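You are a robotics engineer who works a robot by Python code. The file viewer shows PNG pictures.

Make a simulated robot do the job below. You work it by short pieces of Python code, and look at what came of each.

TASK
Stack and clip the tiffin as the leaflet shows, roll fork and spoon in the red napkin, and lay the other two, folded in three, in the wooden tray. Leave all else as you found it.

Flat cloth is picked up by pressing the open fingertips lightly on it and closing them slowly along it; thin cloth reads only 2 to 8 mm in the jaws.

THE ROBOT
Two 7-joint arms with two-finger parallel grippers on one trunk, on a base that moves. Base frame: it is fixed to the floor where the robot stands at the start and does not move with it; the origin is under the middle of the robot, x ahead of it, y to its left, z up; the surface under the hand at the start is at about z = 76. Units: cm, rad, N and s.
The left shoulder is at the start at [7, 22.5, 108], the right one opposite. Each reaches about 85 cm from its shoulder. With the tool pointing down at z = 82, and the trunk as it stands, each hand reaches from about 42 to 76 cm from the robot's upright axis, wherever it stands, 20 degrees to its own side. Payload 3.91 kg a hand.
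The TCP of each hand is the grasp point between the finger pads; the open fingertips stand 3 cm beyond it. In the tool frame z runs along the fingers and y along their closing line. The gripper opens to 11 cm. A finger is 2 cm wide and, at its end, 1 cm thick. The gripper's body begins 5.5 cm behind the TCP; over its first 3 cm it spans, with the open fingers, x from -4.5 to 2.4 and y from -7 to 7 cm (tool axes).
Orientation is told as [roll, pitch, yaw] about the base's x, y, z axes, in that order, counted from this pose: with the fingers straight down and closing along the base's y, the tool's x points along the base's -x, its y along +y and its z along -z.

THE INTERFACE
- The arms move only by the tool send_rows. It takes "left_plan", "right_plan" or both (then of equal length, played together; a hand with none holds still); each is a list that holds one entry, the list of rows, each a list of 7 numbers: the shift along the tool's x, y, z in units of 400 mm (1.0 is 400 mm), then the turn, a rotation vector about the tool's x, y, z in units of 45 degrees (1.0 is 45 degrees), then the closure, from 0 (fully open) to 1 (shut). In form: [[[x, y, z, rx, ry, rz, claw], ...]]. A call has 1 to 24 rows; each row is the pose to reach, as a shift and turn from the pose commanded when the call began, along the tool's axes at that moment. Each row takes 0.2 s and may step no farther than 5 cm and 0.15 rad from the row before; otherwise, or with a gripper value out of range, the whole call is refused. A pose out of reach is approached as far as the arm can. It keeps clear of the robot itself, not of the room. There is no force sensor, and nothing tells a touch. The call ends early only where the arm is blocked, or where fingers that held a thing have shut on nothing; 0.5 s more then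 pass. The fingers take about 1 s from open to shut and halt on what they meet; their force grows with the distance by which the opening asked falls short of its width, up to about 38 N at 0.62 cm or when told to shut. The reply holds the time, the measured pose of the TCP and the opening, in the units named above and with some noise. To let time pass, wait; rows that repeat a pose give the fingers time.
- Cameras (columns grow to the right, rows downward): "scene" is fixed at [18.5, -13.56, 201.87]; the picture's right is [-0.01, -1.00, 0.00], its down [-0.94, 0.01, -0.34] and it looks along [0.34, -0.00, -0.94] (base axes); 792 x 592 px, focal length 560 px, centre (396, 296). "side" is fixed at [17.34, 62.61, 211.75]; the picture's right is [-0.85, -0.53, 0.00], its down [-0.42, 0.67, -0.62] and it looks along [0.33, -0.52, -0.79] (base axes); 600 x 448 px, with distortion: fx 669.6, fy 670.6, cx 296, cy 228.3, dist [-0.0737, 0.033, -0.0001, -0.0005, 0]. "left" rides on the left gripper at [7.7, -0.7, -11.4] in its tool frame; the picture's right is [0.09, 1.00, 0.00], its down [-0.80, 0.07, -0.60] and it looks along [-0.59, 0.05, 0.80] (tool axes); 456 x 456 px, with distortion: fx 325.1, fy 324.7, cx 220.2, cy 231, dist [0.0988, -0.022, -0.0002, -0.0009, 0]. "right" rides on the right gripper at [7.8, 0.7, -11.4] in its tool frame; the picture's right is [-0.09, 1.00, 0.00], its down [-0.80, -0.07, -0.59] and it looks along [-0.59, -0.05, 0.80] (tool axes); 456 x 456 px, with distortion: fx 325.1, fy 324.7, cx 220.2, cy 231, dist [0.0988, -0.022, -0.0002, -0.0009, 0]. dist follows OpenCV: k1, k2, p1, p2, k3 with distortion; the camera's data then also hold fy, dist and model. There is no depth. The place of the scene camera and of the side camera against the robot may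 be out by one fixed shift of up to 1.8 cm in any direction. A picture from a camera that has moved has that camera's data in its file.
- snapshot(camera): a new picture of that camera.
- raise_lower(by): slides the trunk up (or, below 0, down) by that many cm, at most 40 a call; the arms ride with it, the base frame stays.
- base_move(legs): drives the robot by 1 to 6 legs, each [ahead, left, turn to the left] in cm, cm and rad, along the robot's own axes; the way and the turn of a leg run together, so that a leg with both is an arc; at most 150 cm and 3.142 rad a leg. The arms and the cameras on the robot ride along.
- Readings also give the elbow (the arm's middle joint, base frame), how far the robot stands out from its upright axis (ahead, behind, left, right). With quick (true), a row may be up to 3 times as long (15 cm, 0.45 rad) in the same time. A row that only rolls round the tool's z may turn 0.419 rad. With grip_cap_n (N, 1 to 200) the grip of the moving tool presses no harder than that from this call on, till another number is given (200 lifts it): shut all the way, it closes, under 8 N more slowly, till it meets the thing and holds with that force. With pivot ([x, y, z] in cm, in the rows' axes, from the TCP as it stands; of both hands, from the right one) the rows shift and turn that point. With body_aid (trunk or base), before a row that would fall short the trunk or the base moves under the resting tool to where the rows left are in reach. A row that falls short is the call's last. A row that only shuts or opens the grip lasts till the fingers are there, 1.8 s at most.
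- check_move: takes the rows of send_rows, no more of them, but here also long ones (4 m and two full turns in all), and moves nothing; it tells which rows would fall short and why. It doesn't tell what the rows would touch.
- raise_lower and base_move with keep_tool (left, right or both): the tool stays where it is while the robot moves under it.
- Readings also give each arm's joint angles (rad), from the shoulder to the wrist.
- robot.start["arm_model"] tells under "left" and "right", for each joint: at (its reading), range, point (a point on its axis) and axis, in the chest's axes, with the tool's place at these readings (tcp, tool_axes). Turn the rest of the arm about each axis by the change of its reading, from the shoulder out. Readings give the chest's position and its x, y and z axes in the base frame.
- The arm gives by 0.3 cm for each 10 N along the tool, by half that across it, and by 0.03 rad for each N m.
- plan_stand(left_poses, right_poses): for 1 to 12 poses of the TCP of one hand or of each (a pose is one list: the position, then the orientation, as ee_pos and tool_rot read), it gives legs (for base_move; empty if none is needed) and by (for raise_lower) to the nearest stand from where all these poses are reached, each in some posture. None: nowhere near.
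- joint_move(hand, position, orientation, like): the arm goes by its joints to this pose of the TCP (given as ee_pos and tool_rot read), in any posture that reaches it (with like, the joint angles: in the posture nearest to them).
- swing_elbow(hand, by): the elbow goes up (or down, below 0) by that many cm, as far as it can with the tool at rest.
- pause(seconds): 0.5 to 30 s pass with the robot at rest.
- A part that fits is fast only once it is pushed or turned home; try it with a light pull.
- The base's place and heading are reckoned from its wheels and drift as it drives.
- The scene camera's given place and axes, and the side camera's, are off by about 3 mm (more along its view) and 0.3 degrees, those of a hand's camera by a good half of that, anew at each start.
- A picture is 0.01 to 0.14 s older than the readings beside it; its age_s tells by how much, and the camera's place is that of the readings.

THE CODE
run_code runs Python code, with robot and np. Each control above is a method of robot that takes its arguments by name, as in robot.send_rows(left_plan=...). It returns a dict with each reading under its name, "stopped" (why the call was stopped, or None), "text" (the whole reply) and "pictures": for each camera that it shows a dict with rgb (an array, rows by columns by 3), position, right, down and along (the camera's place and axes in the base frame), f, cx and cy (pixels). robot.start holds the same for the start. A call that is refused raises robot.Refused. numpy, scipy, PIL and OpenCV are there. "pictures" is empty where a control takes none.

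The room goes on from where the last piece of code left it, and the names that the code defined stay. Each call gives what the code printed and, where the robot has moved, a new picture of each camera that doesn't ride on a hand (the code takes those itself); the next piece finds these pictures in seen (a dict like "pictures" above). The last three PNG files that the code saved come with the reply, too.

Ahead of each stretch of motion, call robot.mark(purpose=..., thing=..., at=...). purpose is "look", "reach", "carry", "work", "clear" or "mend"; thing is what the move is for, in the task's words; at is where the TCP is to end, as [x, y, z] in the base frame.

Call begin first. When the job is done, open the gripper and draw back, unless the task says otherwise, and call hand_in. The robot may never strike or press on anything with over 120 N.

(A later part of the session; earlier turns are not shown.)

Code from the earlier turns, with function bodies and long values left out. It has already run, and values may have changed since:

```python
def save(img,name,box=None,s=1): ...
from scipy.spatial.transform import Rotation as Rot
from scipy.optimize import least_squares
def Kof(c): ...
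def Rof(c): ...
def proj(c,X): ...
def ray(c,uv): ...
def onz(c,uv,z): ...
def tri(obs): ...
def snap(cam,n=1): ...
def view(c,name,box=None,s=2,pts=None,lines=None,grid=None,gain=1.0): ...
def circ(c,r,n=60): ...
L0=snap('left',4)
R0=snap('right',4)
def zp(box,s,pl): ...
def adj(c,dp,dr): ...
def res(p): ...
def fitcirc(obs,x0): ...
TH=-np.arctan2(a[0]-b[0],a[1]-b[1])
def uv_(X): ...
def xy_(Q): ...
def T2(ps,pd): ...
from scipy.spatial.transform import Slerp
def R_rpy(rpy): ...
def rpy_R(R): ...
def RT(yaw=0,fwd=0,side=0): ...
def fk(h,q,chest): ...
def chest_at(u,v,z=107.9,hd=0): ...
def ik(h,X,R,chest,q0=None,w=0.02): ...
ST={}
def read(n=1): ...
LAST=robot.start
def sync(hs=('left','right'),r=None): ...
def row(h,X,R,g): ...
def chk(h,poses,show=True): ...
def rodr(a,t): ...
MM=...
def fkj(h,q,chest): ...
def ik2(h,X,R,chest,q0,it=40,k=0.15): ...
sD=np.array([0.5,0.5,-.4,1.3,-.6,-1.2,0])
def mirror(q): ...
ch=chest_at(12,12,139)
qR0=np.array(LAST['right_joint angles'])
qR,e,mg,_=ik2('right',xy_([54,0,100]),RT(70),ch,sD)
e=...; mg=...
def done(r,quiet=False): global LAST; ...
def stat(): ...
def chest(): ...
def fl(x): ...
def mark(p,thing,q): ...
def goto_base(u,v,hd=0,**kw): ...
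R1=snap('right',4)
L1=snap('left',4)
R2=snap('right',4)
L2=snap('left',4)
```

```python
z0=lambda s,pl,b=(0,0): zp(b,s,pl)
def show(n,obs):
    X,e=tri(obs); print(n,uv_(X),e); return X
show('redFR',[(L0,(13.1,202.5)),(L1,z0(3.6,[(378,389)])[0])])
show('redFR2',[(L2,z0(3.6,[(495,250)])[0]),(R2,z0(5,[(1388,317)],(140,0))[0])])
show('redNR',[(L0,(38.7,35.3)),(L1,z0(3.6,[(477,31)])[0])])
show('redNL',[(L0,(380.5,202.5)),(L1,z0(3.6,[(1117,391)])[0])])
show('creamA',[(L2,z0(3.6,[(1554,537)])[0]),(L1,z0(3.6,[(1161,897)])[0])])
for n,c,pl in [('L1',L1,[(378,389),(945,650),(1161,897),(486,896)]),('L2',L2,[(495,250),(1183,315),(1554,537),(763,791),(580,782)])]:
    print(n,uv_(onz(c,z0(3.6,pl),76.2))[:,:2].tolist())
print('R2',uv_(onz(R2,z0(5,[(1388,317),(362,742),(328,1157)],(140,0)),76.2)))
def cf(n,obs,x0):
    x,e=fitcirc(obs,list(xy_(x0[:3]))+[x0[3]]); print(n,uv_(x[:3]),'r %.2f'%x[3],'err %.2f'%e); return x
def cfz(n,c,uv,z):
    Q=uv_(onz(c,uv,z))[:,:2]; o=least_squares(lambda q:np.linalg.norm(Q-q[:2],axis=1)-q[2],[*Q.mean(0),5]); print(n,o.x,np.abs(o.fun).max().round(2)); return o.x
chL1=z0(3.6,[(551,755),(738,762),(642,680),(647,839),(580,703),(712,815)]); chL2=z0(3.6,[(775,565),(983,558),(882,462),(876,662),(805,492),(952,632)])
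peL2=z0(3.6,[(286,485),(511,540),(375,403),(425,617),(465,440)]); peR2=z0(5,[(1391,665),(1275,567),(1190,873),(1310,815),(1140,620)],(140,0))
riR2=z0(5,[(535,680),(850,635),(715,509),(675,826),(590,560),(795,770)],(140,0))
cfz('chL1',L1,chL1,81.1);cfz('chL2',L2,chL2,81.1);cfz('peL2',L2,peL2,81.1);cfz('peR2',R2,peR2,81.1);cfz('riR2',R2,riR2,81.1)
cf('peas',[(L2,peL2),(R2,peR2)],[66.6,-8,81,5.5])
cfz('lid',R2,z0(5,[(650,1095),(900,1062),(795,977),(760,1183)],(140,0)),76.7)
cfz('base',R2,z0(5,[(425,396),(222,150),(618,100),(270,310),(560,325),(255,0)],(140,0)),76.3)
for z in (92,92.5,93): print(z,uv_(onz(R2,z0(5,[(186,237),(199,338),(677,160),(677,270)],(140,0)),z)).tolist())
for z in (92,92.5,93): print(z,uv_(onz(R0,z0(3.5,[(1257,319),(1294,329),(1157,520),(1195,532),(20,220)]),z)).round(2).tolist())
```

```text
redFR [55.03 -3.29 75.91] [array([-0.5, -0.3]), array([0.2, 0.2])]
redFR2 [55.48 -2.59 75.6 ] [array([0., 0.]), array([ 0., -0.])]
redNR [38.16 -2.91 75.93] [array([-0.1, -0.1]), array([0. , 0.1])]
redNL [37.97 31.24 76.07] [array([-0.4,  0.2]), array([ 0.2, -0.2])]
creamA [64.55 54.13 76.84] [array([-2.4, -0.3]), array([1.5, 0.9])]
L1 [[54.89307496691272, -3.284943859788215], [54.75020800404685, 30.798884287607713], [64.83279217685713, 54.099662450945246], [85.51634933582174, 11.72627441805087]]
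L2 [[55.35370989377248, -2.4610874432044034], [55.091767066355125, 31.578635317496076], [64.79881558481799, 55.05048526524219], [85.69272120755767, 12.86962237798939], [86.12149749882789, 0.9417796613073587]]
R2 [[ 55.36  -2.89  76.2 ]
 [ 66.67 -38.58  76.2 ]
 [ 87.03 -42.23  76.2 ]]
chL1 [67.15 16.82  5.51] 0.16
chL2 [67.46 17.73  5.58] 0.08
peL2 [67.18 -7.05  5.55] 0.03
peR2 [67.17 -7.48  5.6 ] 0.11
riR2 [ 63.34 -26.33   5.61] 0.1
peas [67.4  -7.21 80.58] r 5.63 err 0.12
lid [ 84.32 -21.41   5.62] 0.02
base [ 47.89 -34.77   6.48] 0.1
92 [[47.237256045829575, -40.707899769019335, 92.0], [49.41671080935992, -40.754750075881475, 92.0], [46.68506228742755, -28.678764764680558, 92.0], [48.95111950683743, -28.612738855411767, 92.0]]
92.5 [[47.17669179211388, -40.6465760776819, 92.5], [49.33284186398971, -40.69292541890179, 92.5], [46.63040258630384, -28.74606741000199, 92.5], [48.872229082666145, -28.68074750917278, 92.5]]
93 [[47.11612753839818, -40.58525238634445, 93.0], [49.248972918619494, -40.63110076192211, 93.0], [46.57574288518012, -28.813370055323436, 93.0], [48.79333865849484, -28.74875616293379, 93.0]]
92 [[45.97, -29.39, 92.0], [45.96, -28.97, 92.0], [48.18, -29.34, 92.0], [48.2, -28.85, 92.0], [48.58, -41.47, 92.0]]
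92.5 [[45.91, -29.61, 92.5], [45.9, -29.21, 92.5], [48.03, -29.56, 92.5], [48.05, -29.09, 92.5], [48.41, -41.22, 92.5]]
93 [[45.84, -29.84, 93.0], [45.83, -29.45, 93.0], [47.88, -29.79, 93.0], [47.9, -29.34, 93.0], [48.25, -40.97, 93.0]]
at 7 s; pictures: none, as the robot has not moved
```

```python
from scipy.interpolate import PchipInterpolator
def path(h,wps,v=22.,w=0.65,n=None,ease=True,smooth=True):
    """wps: list of (uvz, R or None, opening or None). returns list of (X,R,g) per row"""
    s=ST[h]; Pn=[s['p']];Rs=[s['R']];G=[s['g']]
    for q,R,g in wps:
        Pn.append(Pn[-1] if q is None else xy_(q)); Rs.append(Rs[-1] if R is None else R); G.append(G[-1] if g is None else g)
    Pn=np.array(Pn); RR=Rot.from_matrix(np.array(Rs))
    dt=[max(np.linalg.norm(Pn[i+1]-Pn[i])/v,(RR[i].inv()*RR[i+1]).magnitude()/w,1e-2) for i in range(len(Pn)-1)]
    T=np.r_[0,np.cumsum(dt)]
    f=PchipInterpolator(T,uv_(Pn)) if smooth and len(T)>2 else (lambda t:np.array([np.interp(t,T,uv_(Pn)[:,k]) for k in range(3)]).T)
    sl=Slerp(T,RR)
    N=n or max(1,int(np.ceil(T[-1]/0.2+(1 if ease and T[-1]>.25 else 0))))
    while True:
        if ease and N>=3:
            st=np.ones(N); st[0]=st[-1]=.5
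        else: st=np.ones(N)
        t=np.clip(np.cumsum(st)/st.sum()*T[-1],0,T[-1])
        X=xy_(f(t)); R=sl(t); g=np.interp(t,T,G)
        dp=np.linalg.norm(np.diff(np.vstack([Pn[0],X]),axis=0),axis=1).max()
        Ra=Rot.concatenate([RR[0],R]); dr=(Ra[:-1].inv()*Ra[1:]).magnitude().max()
        if (dp<4.95 and dr<.148) or n: break
        N+=1
    return [(X[i],R[i].as_matrix(),g[i]) for i in range(N)]
def run(L=None,R=None,check=False,quiet=False,**kw):
    pl={h:p for h,p in(('left',L),('right',R)) if p}
    N=max(len(p) for p in pl.values())
    for h in pl: pl[h]=pl[h]+[pl[h][-1]]*(N-len(pl[h]))
    if check:
        idx=np.unique(np.linspace(0,N-1,min(N,24)).round().astype(int))
        r=robot.check_move(**{h+'_plan':[[row(h,*p[i]) for i in idx]] for h,p in pl.items()}); print(N,'rows:',r['text']); return r
    nch=int(np.ceil(N/24)); b=np.linspace(0,N,nch+1).round().astype(int)
    for i0,i1 in zip(b[:-1],b[1:]):
        r=robot.send_rows(**{h+'_plan':[[row(h,*x) for x in p[i0:i1]]] for h,p in pl.items()},**kw)
        done(r,True)
        for h,p in pl.items(): ST[h]['p'],ST[h]['R'],ST[h]['g']=p[i1-1]
        if r.get('stopped') or 'short' in r['text'] :
            print(r['text']); sync(pl.keys()); break
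    if not quiet:
        stat()
        for h in pl: print(' err',h,uv_(np.array(r[h+'_ee_pos'])-ST[h]['p']),np.degrees(uv_(Rot.from_matrix(R_rpy(r[h+'_tool_rot'])@ST[h]['R'].T).as_rotvec())))
    return r
def go(L=None,R=None,v=22.,w=.65,**kw):
    a=path('left',L,v,w) if L else None; b=path('right',R,v,w) if R else None
    if a and b:
        n=max(len(a),len(b)); a=path('left',L,v,w,n=n); b=path('right',R,v,w,n=n)
    return run(a,b,**kw)
r=go(L=[([44,42,98],RT(0),None)],R=[([52,-15,102],RT(40),None),([62,16,91],RT(80),3.0)],check=True)
r=go(R=[([52,-28,98],RT(40),None)],check=True)
ch=chest()
for h,X,R in [('left',[44,42,98],RT(0)),('right',[54,0,98],RT(70)),('right',[52,-25,98],RT(70))]:
    q0=np.array(LAST[h+'_joint angles']); q1,e,mg,_=ik2(h,xy_(X),R,ch,sD); print(h,q1,e,mg)
    for s in np.linspace(0,1,8):
        x,R_,P_,_=fkj(h,q0+(q1-q0)*s,ch); print('  ',uv_(x),uv_(R_[:,2]),uv_(P_[5]))
```

```text
17 rows: left hand would fall short: row 9, 10, 11, 12, 13, 14, 15, 16, 17 (row 9: joint 3, 7 at its end (1 is at the shoulder); short by 1.1 cm and 0.0 rad; another posture of the arm reaches the last pose; with body_aid the robot looks for a place from which the rows are in reach)
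right hand would fall short: row 10, 11, 12, 13, 14, 15, 16, 17 (row 10: joint 1, 2 at its end (1 is at the shoulder); short by 2.4 cm and 0.052 rad; another posture of the arm reaches the last pose; with body_aid the robot looks for a place from which the rows are in reach)
8 rows: every row is in reach
left [-0.38 -0.2   0.33  2.14 -0.34 -1.72 -0.05] 1.9800060931174453e-12 0.2059298937087104
   [ 49.71  11.76 128.57] [-0.   -0.01 -1.  ] [ 49.72  11.86 147.57]
   [ 37.28  -3.06 124.31] [-0.21 -0.38 -0.9 ] [ 41.18   4.09 141.47]
   [ 26.63 -13.68 134.4 ] [-0.39 -0.77 -0.51] [ 34.04   0.89 144.08]
   [ 30.05 -15.88 151.39] [-0.23 -0.97  0.05] [ 34.36   2.6  150.45]
   [ 48.31  -8.11 158.78] [ 0.32 -0.89  0.32] [ 42.16   8.84 152.79]
   [ 66.75   7.52 145.7 ] [ 0.81 -0.58 -0.01] [ 51.28  18.54 145.97]
   [ 66.97  26.09 118.81] [ 0.71 -0.22 -0.67] [ 53.43  30.18 131.49]
   [44. 42. 98.] [-0. -0. -1.] [ 44.01  41.99 117.  ]
right [-0.06 -0.12 -0.04  1.81 -0.61 -1.79 -0.58] 8.504279381032961e-14 0.21297492041385846
   [ 49.05 -35.41 127.48] [ 0.  0. -1.] [ 49.05 -35.41 146.48]
   [ 54.42 -33.61 119.37] [ 0.19  0.04 -0.98] [ 50.78 -34.35 138.  ]
   [ 59.23 -29.86 112.8 ] [ 0.38  0.06 -0.92] [ 52.06 -31.09 130.35]
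   [ 62.63 -25.3  107.78] [ 0.51  0.04 -0.86] [ 52.9  -26.09 124.08]
   [ 63.96 -20.47 103.76] [ 0.56 -0.03 -0.83] [ 53.41 -19.94 119.55]
   [ 62.83 -15.04 100.35] [ 0.48 -0.1  -0.87] [ 53.68 -13.2  116.9 ]
   [59.32 -8.29 98.  ] [ 0.29 -0.1  -0.95] [ 53.85  -6.4  116.1 ]
   [54.  0. 98.] [-0. -0. -1.] [ 54.01  -0.   117.  ]
right [ 0.09 -0.15  0.74  1.77 -0.78 -1.81 -1.19] 2.5893409597143486e-13 0.19483871377495143
   [ 49.05 -35.41 127.48] [ 0.  0. -1.] [ 49.05 -35.41 146.48]
   [ 57.39 -32.82 123.94] [ 0.3   0.04 -0.95] [ 51.76 -33.5  142.07]
   [ 64.57 -30.78 123.42] [ 0.57  0.05 -0.82] [ 53.68 -31.66 138.97]
   [ 69.03 -31.26 123.83] [ 0.75 -0.04 -0.66] [ 54.8  -30.52 136.4 ]
   [ 69.85 -33.94 122.  ] [ 0.77 -0.2  -0.6 ] [ 55.17 -30.07 133.43]
   [ 66.86 -35.97 115.96] [ 0.63 -0.33 -0.7 ] [ 54.83 -29.72 129.26]
   [ 60.57 -33.65 106.69] [ 0.36 -0.28 -0.89] [ 53.78 -28.41 123.65]
   [ 52. -25.  98.] [-0. -0. -1.] [ 52.01 -25.01 117.  ]
at 7 s; pictures: scene, side
```

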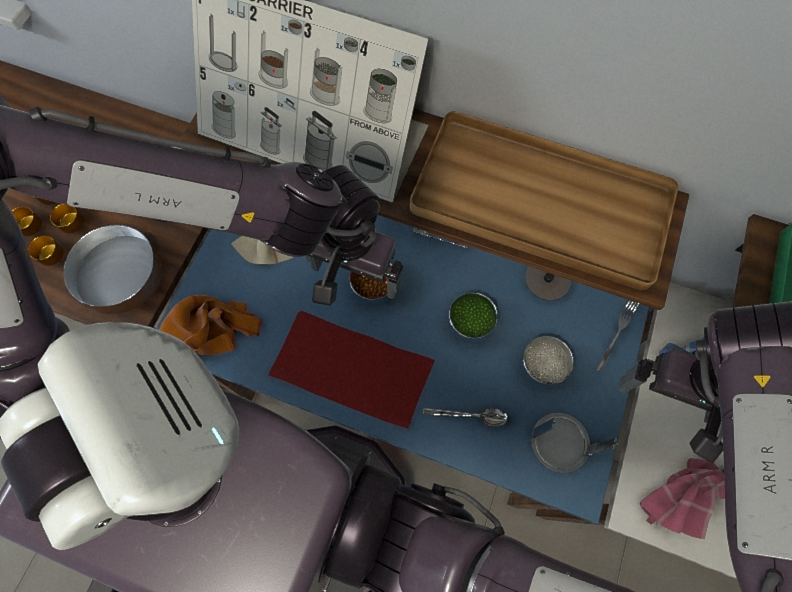

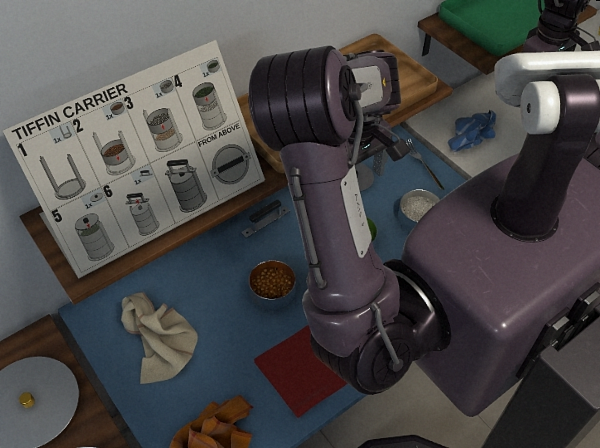

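```python
def family(h,X,R,ch,q0,steps=40,ds=.12):
    m=MM[h]; q,e,mg,_=ik2(h,X,R,ch,q0); out=[q]
    if e>.3: return []
    for sg in(1,-1):
        qq=q.copy(); nprev=None; lst=[]
        for i in range(steps):
            J=fkj(h,qq,ch)[3]; nv=np.linalg.svd(J)[2][-1]
            if nprev is None: nv=nv*sg*np.sign(nv[2])
            elif nv@nprev<0: nv=-nv
            nprev=nv; q2,e,mg,_=ik2(h,X,R,ch,qq+ds*nv,it=4,k=0)
            if e>.1 or mg<.02: break
            qq=q2; lst.append(qq)
        out=out+lst if sg==1 else lst[::-1]+out
    return out
def jpath(h,q0,q1,ch,n=15):
    return [fkj(h,q0+(q1-q0)*s,ch) for s in np.linspace(0,1,n)]
for h,X,R in [('left',[44,40,96],RT(-30)),('right',[54,0,96],RT(70))]:
    q0=np.array(LAST[h+'_joint angles'])
    for q1 in family(h,xy_(X),R,ch,sD)[::3]:
        tp=np.array([uv_(a[0]) for a in jpath(h,q0,q1,ch)]); A,B=tp[0],tp[-1]; d=(B-A)/np.linalg.norm(B-A)
        dev=np.linalg.norm(np.cross(tp-A,d),axis=1).max()
        print(h,q1,'mg %.2f'%min((q1-MM[h]['lo']).min(),(MM[h]['hi']-q1).min()),'elb',uv_(fkj(h,q1,ch)[2][3]),'dev %.1f'%dev,'umax %.1f vmin %.1f'%(tp[:,0].max(),tp[:,1].min()))
```

```text
left [-0.26  0.36 -0.35  1.99  1.4  -1.81 -1.48] mg 0.06 elb [ 13.89  45.98 114.06] dev 23.3 umax 72.0 vmin -15.2
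left [-0.33  0.25 -0.23  2.03  1.13 -1.74 -1.35] mg 0.27 elb [ 11.71  42.98 113.67] dev 24.2 umax 71.3 vmin -15.8
left [-0.39  0.16 -0.13  2.06  0.85 -1.7  -1.19] mg 0.31 elb [ 10.06  40.46 113.67] dev 25.9 umax 70.4 vmin -16.2
left [-0.42  0.08 -0.04  2.08  0.56 -1.67 -1.02] mg 0.34 elb [  8.95  38.22 113.8 ] dev 27.3 umax 70.1 vmin -16.3
left [-0.44  0.    0.05  2.1   0.27 -1.66 -0.84] mg 0.35 elb [  8.41  36.14 113.93] dev 28.2 umax 69.9 vmin -16.3
left [-0.44 -0.07  0.15  2.1  -0.02 -1.65 -0.67] mg 0.33 elb [  8.46  34.16 113.97] dev 28.8 umax 69.7 vmin -16.2
left [-0.42 -0.14  0.24  2.1  -0.31 -1.66 -0.49] mg 0.26 elb [  9.11  32.29 113.91] dev 29.1 umax 69.4 vmin -16.3
left [-0.38 -0.21  0.34  2.08 -0.6  -1.67 -0.32] mg 0.19 elb [ 10.35  30.49 113.78] dev 29.1 umax 69.2 vmin -16.3
left [-0.31 -0.27  0.44  2.06 -0.89 -1.7  -0.15] mg 0.13 elb [ 12.17  28.72 113.66] dev 28.9 umax 69.1 vmin -16.2
left [-0.23 -0.35  0.55  2.03 -1.16 -1.75  0.  ] mg 0.06 elb [ 14.57  26.84 113.69] dev 28.6 umax 69.2 vmin -16.0
right [ 0.21  0.23 -0.75  1.62  1.43 -1.88 -1.91] mg 0.04 elb [ 27.18 -14.52 113.35] dev 24.2 umax 73.4 vmin -35.5
right [ 0.11  0.18 -0.63  1.68  1.17 -1.81 -1.75] mg 0.20 elb [ 24.69 -13.25 112.59] dev 23.0 umax 72.6 vmin -35.4
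right [ 0.04  0.15 -0.53  1.73  0.89 -1.76 -1.57] mg 0.25 elb [ 22.67 -12.28 112.19] dev 21.6 umax 71.4 vmin -35.4
right [-0.01  0.11 -0.44  1.76  0.61 -1.73 -1.38] mg 0.27 elb [ 21.08 -11.37 111.99] dev 20.1 umax 70.0 vmin -35.4
right [-0.05  0.07 -0.35  1.79  0.33 -1.72 -1.19] mg 0.29 elb [ 19.94 -10.37 111.9 ] dev 18.6 umax 68.5 vmin -35.4
right [-0.08  0.03 -0.26  1.8   0.04 -1.71 -1.  ] mg 0.29 elb [ 19.3   -9.23 111.86] dev 17.2 umax 66.9 vmin -35.4
right [-0.08 -0.02 -0.17  1.79 -0.24 -1.72 -0.8 ] mg 0.29 elb [ 19.16  -7.95 111.88] dev 16.0 umax 65.5 vmin -35.4
right [-0.07 -0.07 -0.09  1.77 -0.53 -1.73 -0.61] mg 0.28 elb [ 19.53  -6.56 111.96] dev 15.1 umax 64.1 vmin -35.4
right [-0.04 -0.13  0.    1.74 -0.81 -1.75 -0.42] mg 0.26 elb [ 20.35  -5.03 112.12] dev 14.4 umax 62.8 vmin -35.4
right [-0.   -0.2   0.1   1.7  -1.09 -1.79 -0.23] mg 0.21 elb [ 21.56  -3.29 112.45] dev 14.0 umax 61.7 vmin -35.4
right [ 0.05 -0.28  0.21  1.64 -1.36 -1.86 -0.07] mg 0.11 elb [ 23.06  -1.13 113.09] dev 13.9 umax 60.9 vmin -35.4
at 7 s; pictures: none, as the robot has not moved
```

```python
h='left'; q0=np.array(LAST[h+'_joint angles'])
for X,R in [([46,38,92],RT(-30)),([42,36,88],RT(-30)),([44,38,92],RT(-30,0,-15)),([44,38,92],RT(-30,0,15))]:
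    print(X)
    for q1 in family(h,xy_(X),R,ch,np.array([1.2,1.0,-1.6,1.6,-1.2,.3,-1.5]),steps=70)[::5]:
        tp=np.array([uv_(a[0]) for a in jpath(h,q0,q1,ch)]); A,B=tp[0],tp[-1]; d=(B-A)/np.linalg.norm(B-A)
        dev=np.linalg.norm(np.cross(tp-A,d),axis=1).max()
        print(h,q1,'mg %.2f'%min((q1-MM[h]['lo']).min(),(MM[h]['hi']-q1).min()),'elb',uv_(fkj(h,q1,ch)[2][3]),'dev %.1f'%dev,'umax %.1f vmin %.1f'%(tp[:,0].max(),tp[:,1].min()))
```

```text
[46, 38, 92]
left [ 1.57  0.77 -2.5   1.91 -0.67 -0.27  2.05] mg 0.07 elb [ 41.7   56.23 140.25] dev 9.5 umax 57.1 vmin 11.8
left [ 1.29  0.95 -2.1   1.89 -0.88 -0.38  1.89] mg 0.47 elb [ 37.19  59.51 135.58] dev 10.1 umax 57.0 vmin 11.0
left [ 0.95  1.02 -1.66  1.87 -1.03 -0.48  1.78] mg 0.43 elb [ 33.36  60.61 131.48] dev 11.1 umax 56.3 vmin 8.4
left [ 0.59  1.   -1.22  1.85 -1.17 -0.59  1.67] mg 0.30 elb [ 29.8   60.39 127.57] dev 12.3 umax 56.0 vmin 4.8
left [ 0.27  0.9  -0.79  1.82 -1.32 -0.73  1.56] mg 0.15 elb [ 25.96  58.69 123.19] dev 13.5 umax 56.5 vmin 0.8
[42, 36, 88]
left [ 1.44  0.68 -2.54  1.89 -0.56 -0.38  2.1 ] mg 0.03 elb [ 43.06  54.07 137.1 ] dev 10.3 umax 56.0 vmin 11.8
left [ 1.17  0.88 -2.14  1.87 -0.76 -0.48  1.91] mg 0.42 elb [ 37.73  58.19 132.91] dev 11.1 umax 55.8 vmin 10.6
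left [ 0.84  0.97 -1.72  1.86 -0.9  -0.58  1.75] mg 0.57 elb [ 32.94  59.74 129.18] dev 12.2 umax 55.1 vmin 7.7
left [ 0.49  0.97 -1.28  1.84 -1.01 -0.69  1.62] mg 0.45 elb [ 28.48  59.75 125.72] dev 13.7 umax 54.7 vmin 3.8
left [ 0.15  0.88 -0.84  1.82 -1.12 -0.81  1.46] mg 0.34 elb [ 23.71  58.25 122.05] dev 15.2 umax 55.1 vmin -0.4
left [-0.11  0.68 -0.44  1.81 -1.23 -0.99  1.25] mg 0.24 elb [ 18.39  54.34 118.04] dev 16.6 umax 56.8 vmin -5.0
left [-0.28  0.41 -0.12  1.8  -1.25 -1.2   0.94] mg 0.21 elb [ 13.55  47.64 114.78] dev 20.3 umax 59.5 vmin -9.9
left [-0.38  0.19  0.06  1.84 -1.04 -1.35  0.51] mg 0.43 elb [ 10.2   41.63 113.83] dev 24.0 umax 63.4 vmin -13.8
left [-0.46  0.08  0.07  1.88 -0.65 -1.4   0.08] mg 0.48 elb [  8.03  38.57 114.19] dev 26.7 umax 66.2 vmin -15.9
left [-0.5   0.03  0.03  1.91 -0.22 -1.41 -0.32] mg 0.43 elb [  6.92  36.81 114.57] dev 28.4 umax 68.5 vmin -17.0
left [-0.5  -0.02 -0.04  1.91  0.22 -1.41 -0.72] mg 0.38 elb [  6.93  35.39 114.57] dev 29.7 umax 70.4 vmin -17.4
left [-0.46 -0.07 -0.09  1.88  0.66 -1.4  -1.13] mg 0.33 elb [  8.05  33.61 114.18] dev 30.7 umax 72.3 vmin -17.6
left [-0.39 -0.18 -0.07  1.84  1.04 -1.35 -1.56] mg 0.22 elb [ 10.22  30.5  113.82] dev 32.1 umax 74.2 vmin -17.9
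[44, 38, 92]
left [ 1.51  1.04 -2.47  1.94 -0.48 -0.13  1.75] mg 0.09 elb [ 35.51  61.36 139.32] dev 9.6 umax 56.6 vmin 11.8
left [ 1.18  1.16 -2.04  1.92 -0.66 -0.19  1.63] mg 0.53 elb [ 31.53  62.94 135.91] dev 9.8 umax 55.7 vmin 10.4
left [ 0.82  1.2  -1.6   1.91 -0.79 -0.24  1.55] mg 0.60 elb [ 28.57  63.34 133.12] dev 10.6 umax 54.8 vmin 7.4
left [ 0.45  1.18 -1.15  1.9  -0.91 -0.31  1.47] mg 0.56 elb [ 25.8   63.07 130.29] dev 11.5 umax 54.5 vmin 3.9
left [ 0.11  1.07 -0.71  1.88 -1.06 -0.4   1.37] mg 0.41 elb [ 22.54  61.79 126.64] dev 12.3 umax 55.1 vmin 0.4
left [-0.13  0.85 -0.31  1.84 -1.26 -0.56  1.24] mg 0.20 elb [ 18.63  58.17 121.52] dev 14.3 umax 56.4 vmin -3.1
[44, 38, 92]
at 7 s; pictures: none, as the robot has not moved
```

```python
def jmove(h,q,R,like):
    r=done(robot.joint_move(hand=h,position=fl(xy_(q)),orientation=fl(rpy_R(R)),like=fl(like)))
    if np.linalg.norm(np.array(r[h+'_ee_pos'])-xy_(q))<.5: ST[h]['p']=xy_(q); ST[h]['R']=R
    else: print(r['text']); sync([h])
    return r
qL,e,mg,P_=ik2('left',xy_([42,38,91]),RT(-90),ch,np.array([0.25,0.9,-0.95,1.85,-1.15,-0.75,0.5]),k=0,it=15); print(qL,e,mg)
for a in jpath('left',np.array(LAST['left_joint angles']),qL,ch,8): print(uv_(a[0]),uv_(a[1][:,2]),uv_(a[2][5]))
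mark('clear','left hand out of the way of the tiffin bowls',[42,38,91])
jmove('left',[42,38,91],RT(-90),qL)
qR,e,mg,P_=ik2('right',xy_([55,4,96]),RT(75),ch,np.array([-0.04,-0.13,0,1.74,-0.75,-1.75,-0.45]),k=0,it=15); print(qR,e,mg)
for a in jpath('right',np.array(LAST['right_joint angles']),qR,ch,8): print(uv_(a[0]),uv_(a[1][:,2]),uv_(a[2][5]))
```

```text
[ 0.24  1.   -0.91  1.92 -1.17 -0.72  0.53] 2.95110562224397e-14 0.29329793912980295
[ 49.71  11.76 128.57] [-0.   -0.01 -1.  ] [ 49.72  11.86 147.57]
[ 47.58   5.95 125.01] [-0.1  -0.26 -0.96] [ 49.55  10.91 143.24]
[ 47.48   2.41 123.26] [-0.14 -0.49 -0.86] [ 50.18  11.66 139.64]
[ 49.84   2.2  120.71] [-0.09 -0.63 -0.77] [ 51.48  14.21 135.35]
[ 52.89   5.97 115.26] [ 0.03 -0.66 -0.75] [ 52.37  18.48 129.55]
[ 53.71  13.73 106.81] [ 0.12 -0.55 -0.83] [ 51.47  24.17 122.53]
[50.08 24.83 97.6 ] [ 0.11 -0.32 -0.94] [ 47.95  30.86 115.49]
[42. 38. 91.] [-0. -0. -1.] [ 41.99  37.99 110.  ]
left uv [41.99 38.02 91.01] z [ 0.  0. -1.] x [0. 1. 0.] open 11.0 q [ 0.25  1.   -0.91  1.92 -1.18 -0.73  0.53] elb [ 24.49  60.54 125.3 ]
right uv [ 49.1  -35.63 127.26] z [-0.  0. -1.] x [-1. -0.  0.] open 11.0 q [ 0.09  2.22 -0.24  1.88 -1.23  0.57  1.87] elb [ 19.94 -33.15 159.7 ]
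base [12.34 13.45] hd 0.6 chest z 141.89 t 12.8
[ 0.01 -0.12 -0.12  1.67 -0.76 -1.74 -0.43] 2.040878629308206e-14 0.2656946999776699
[ 49.08 -35.58 127.4 ] [-0.  0. -1.] [ 49.12 -35.59 146.4 ]
[ 53.99 -34.7  119.34] [ 0.17  0.03 -0.98] [ 50.7  -35.3  138.05]
[ 58.34 -31.72 112.14] [ 0.33  0.05 -0.94] [ 52.03 -32.61 130.04]
[ 61.42 -27.22 105.99] [ 0.44  0.03 -0.9 ] [ 53.08 -27.75 123.06]
[ 62.71 -21.46 100.87] [ 0.47 -0.02 -0.88] [ 53.86 -21.08 117.68]
[ 61.96 -14.31  96.98] [ 0.4  -0.06 -0.92] [ 54.4  -13.14 114.37]
[59.24 -5.68 95.01] [ 0.24 -0.06 -0.97] [ 54.76  -4.55 113.44]
[55.  4. 96.] [-0. -0. -1.] [ 55.01   4.   115.  ]
at 13 s; pictures: scene, side
```

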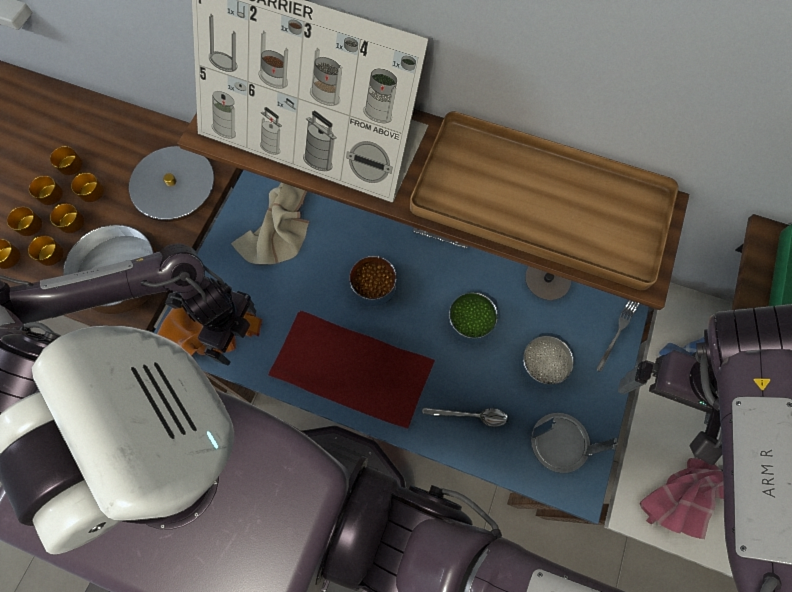

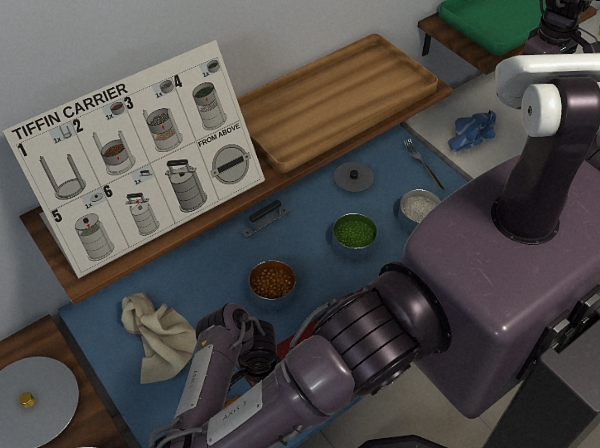

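```python
mark('reach','tiffin bowl with chickpeas',[62.4,15.6,82.3])
jmove('right',[55,4,96],RT(75),qR)
R3=snap('right',4); L3=snap('left',4)
view(R3,'a.png',(0,0,456,280),3.5,grid=20,gain=1.2,lines=[xy_(circ([67.55,17.7,80.8],5.6))])
view(L3,'b.png',(0,0,456,280),3.5,grid=20,gain=1.3)
a=np.radians(22); G=np.array([67.55-5.52*np.cos(a),17.7-5.52*np.sin(a),82.3])
r=go(R=[(G+[-1,-1,6],RT(90+22),3.0),(G,None,None)],check=True)
```

```text
left uv [42.01 38.14 90.97] z [ 0.  0. -1.] x [0. 1. 0.] open 11.0 q [ 0.24  1.   -0.91  1.92 -1.18 -0.73  0.53] elb [ 24.49  60.54 125.2 ]
right uv [55.03  3.97 96.03] z [ 0.  0. -1.] x [-0.26 -0.97 -0.  ] open 11.0 q [ 0.01 -0.12 -0.12  1.68 -0.74 -1.74 -0.45] elb [ 21.57  -5.09 112.1 ]
base [12.34 13.45] hd 0.5 chest z 141.87 t 18.4
8 rows: every row is in reach
at 18 s; pictures: scene, side, a.png, b.png
```

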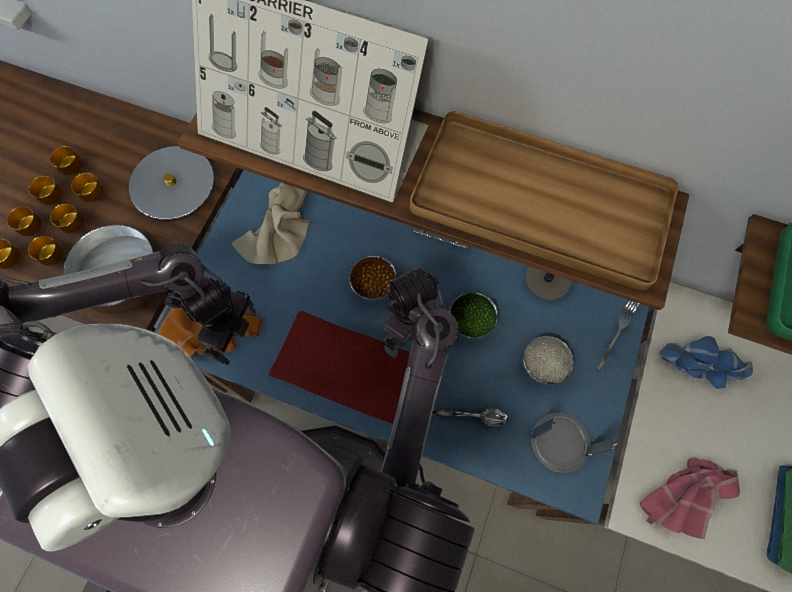

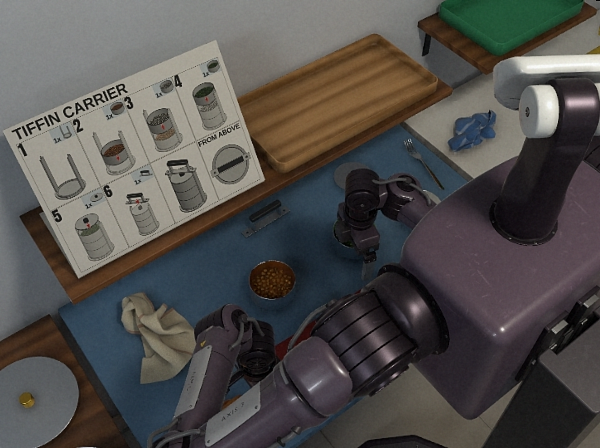

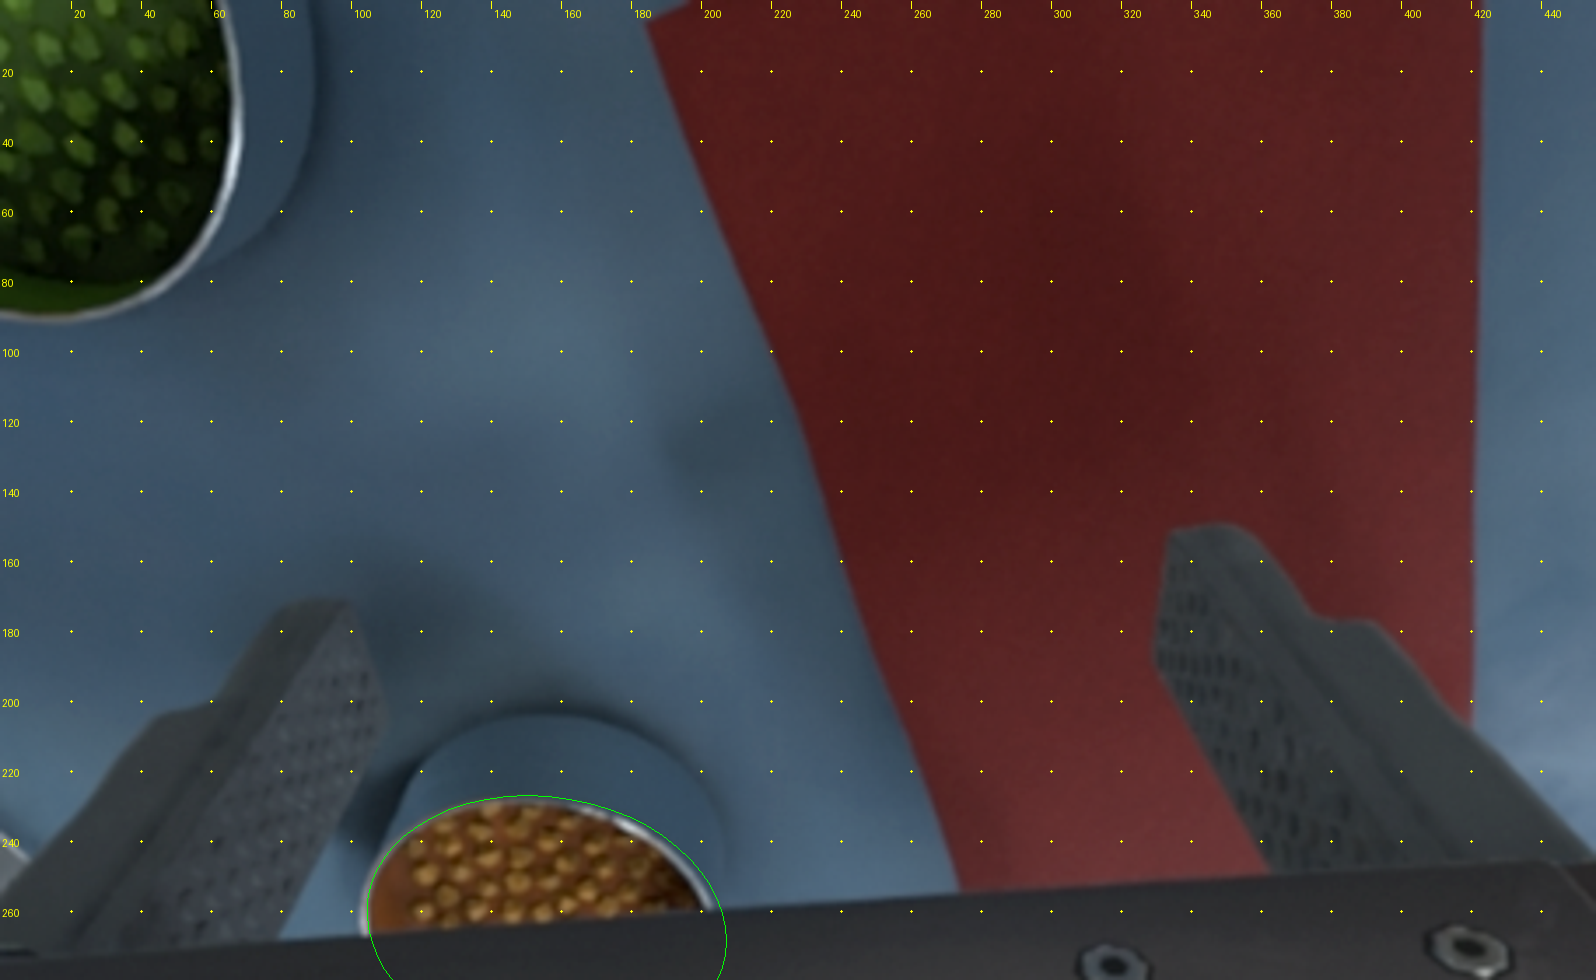

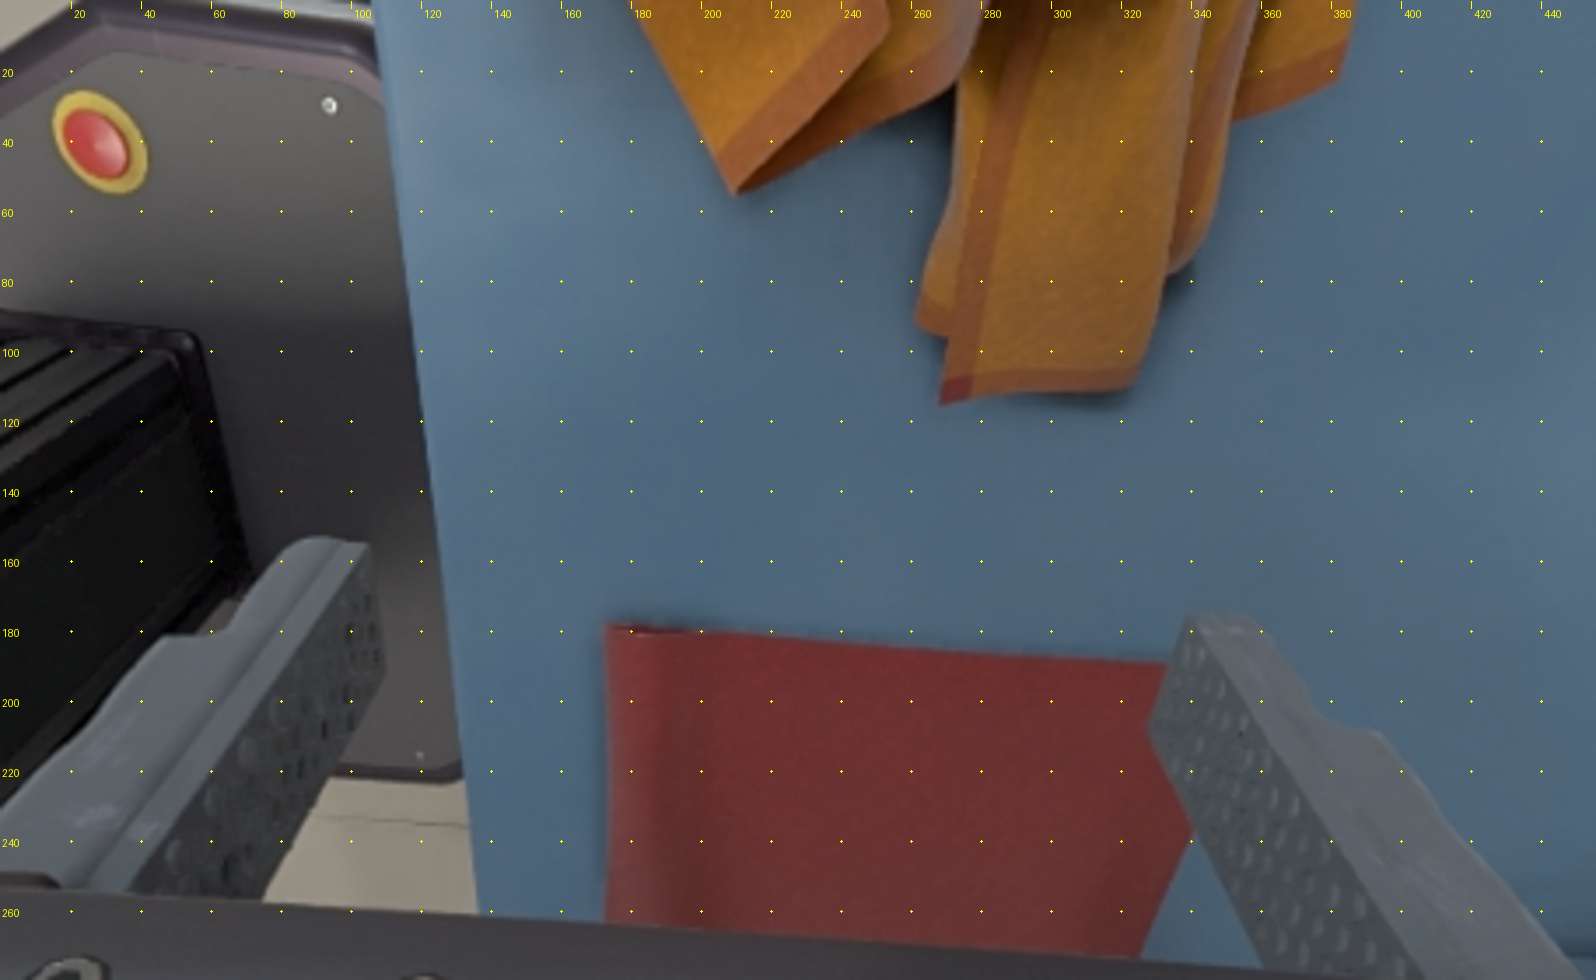

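```python
C=np.array([67.7,17.75]); a=np.radians(20); G=np.array([C[0]-5.52*np.cos(a),C[1]-5.52*np.sin(a),82.3])
go(R=[(G+[-.3,-.3,5],RT(110),2.6)])
R4=snap('right',4)
view(R4,'a.png',(0,0,456,280),3.5,grid=20,gain=1.2,lines=[xy_(circ([*C,80.8],5.6))],pts=xy_([[*G[:2],80.8]]))
```

```text
left uv [41.94 38.12 90.99] z [ 0.  0. -1.] x [0. 1. 0.] open 11.0 q [ 0.24  1.   -0.91  1.93 -1.18 -0.73  0.53] elb [ 24.36  60.59 125.3 ]
right uv [62.23 15.49 87.27] z [-0. -0. -1.] x [ 0.35 -0.94  0.  ] open 2.6 q [ 0.52 -0.11 -0.57  0.85 -0.69 -1.28 -0.7 ] elb [ 35.47  -4.46 116.9 ]
base [12.34 13.45] hd 0.5 chest z 141.87 t 20.1
 err right [ 0.02 -0.07 -0.03] [-0.15  0.07  0.26]
at 20 s; pictures: scene, side, a.png
```

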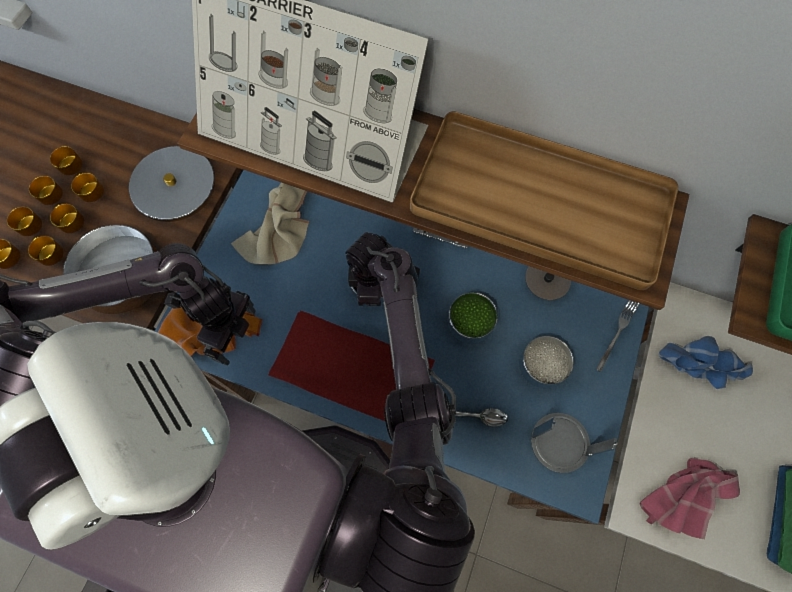

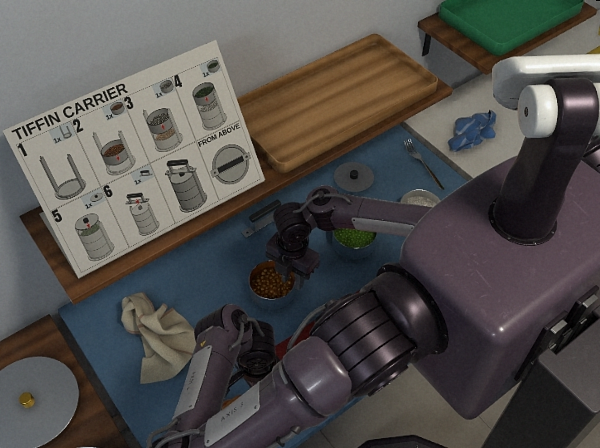

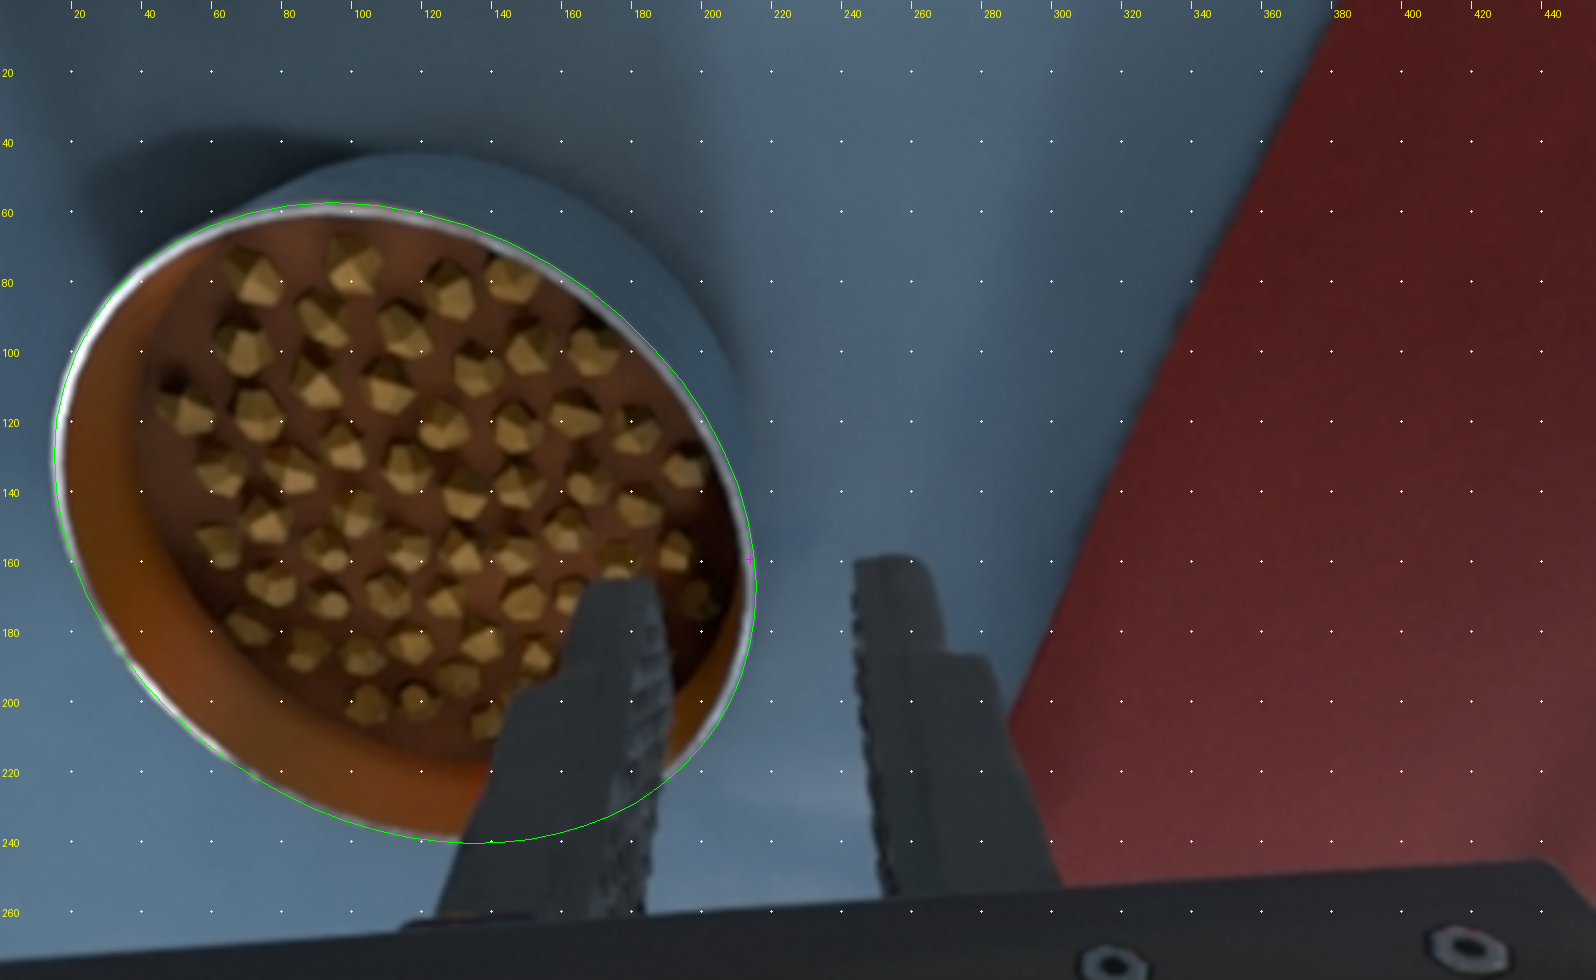

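```python
fp=z0(3.5,[(135,440),(165,560),(250,670),(370,745),(470,765)])
for z in(79.5,79,78.5,78): print(z,np.linalg.norm(uv_(onz(R4,fp,z))[:,:2]-C,axis=1))
def grip(h,g,n=1,**kw):
    hs=[h] if isinstance(h,str) else h
    pl={x:[(ST[x]['p'],ST[x]['R'],g)]*n for x in hs}
    return run(pl.get('left'),pl.get('right'),**kw)
G[2]=82.2
go(R=[(G,None,None)],v=12)
grip('right',0)
R5=snap('right',4)
view(R5,'a.png',(0,0,456,280),3.5,grid=20,gain=1.2,lines=[xy_(circ([*C,80.8],5.6))])
```

```text
79.5 [5.   4.86 4.69 4.64 4.6 ]
79 [5.2  5.15 5.06 5.03 4.95]
78.5 [5.4  5.45 5.43 5.41 5.3 ]
78 [5.62 5.76 5.8  5.8  5.65]
left uv [41.99 38.13 90.98] z [ 0.  0. -1.] x [0. 1. 0.] open 11.0 q [ 0.24  1.   -0.91  1.93 -1.18 -0.73  0.53] elb [ 24.4  60.5 125.3]
right uv [62.52 15.91 82.13] z [-0. -0. -1.] x [ 0.34 -0.94  0.  ] open 2.6 q [ 0.61 -0.18 -0.67  0.53 -0.52 -1.06 -0.81] elb [ 37.56  -2.37 118.8 ]
base [12.34 13.45] hd 0.5 chest z 141.87 t 21.4
 err right [ 0.    0.05 -0.07] [-0.15  0.07  0.14]
left uv [42.01 38.15 90.96] z [ 0.  0. -1.] x [0. 1. 0.] open 11.0 q [ 0.24  1.   -0.91  1.93 -1.18 -0.73  0.53] elb [ 24.36  60.59 125.3 ]
right uv [62.48 15.83 82.12] z [-0. -0. -1.] x [ 0.35 -0.94  0.  ] open 0.28 q [ 0.61 -0.17 -0.67  0.53 -0.52 -1.06 -0.81] elb [ 37.46  -2.41 118.7 ]
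base [12.34 13.45] hd 0.6 chest z 141.86 t 22.7
 err right [-0.03 -0.04 -0.08] [-0.17  0.12  0.26]
at 23 s; pictures: scene, side, a.png
```

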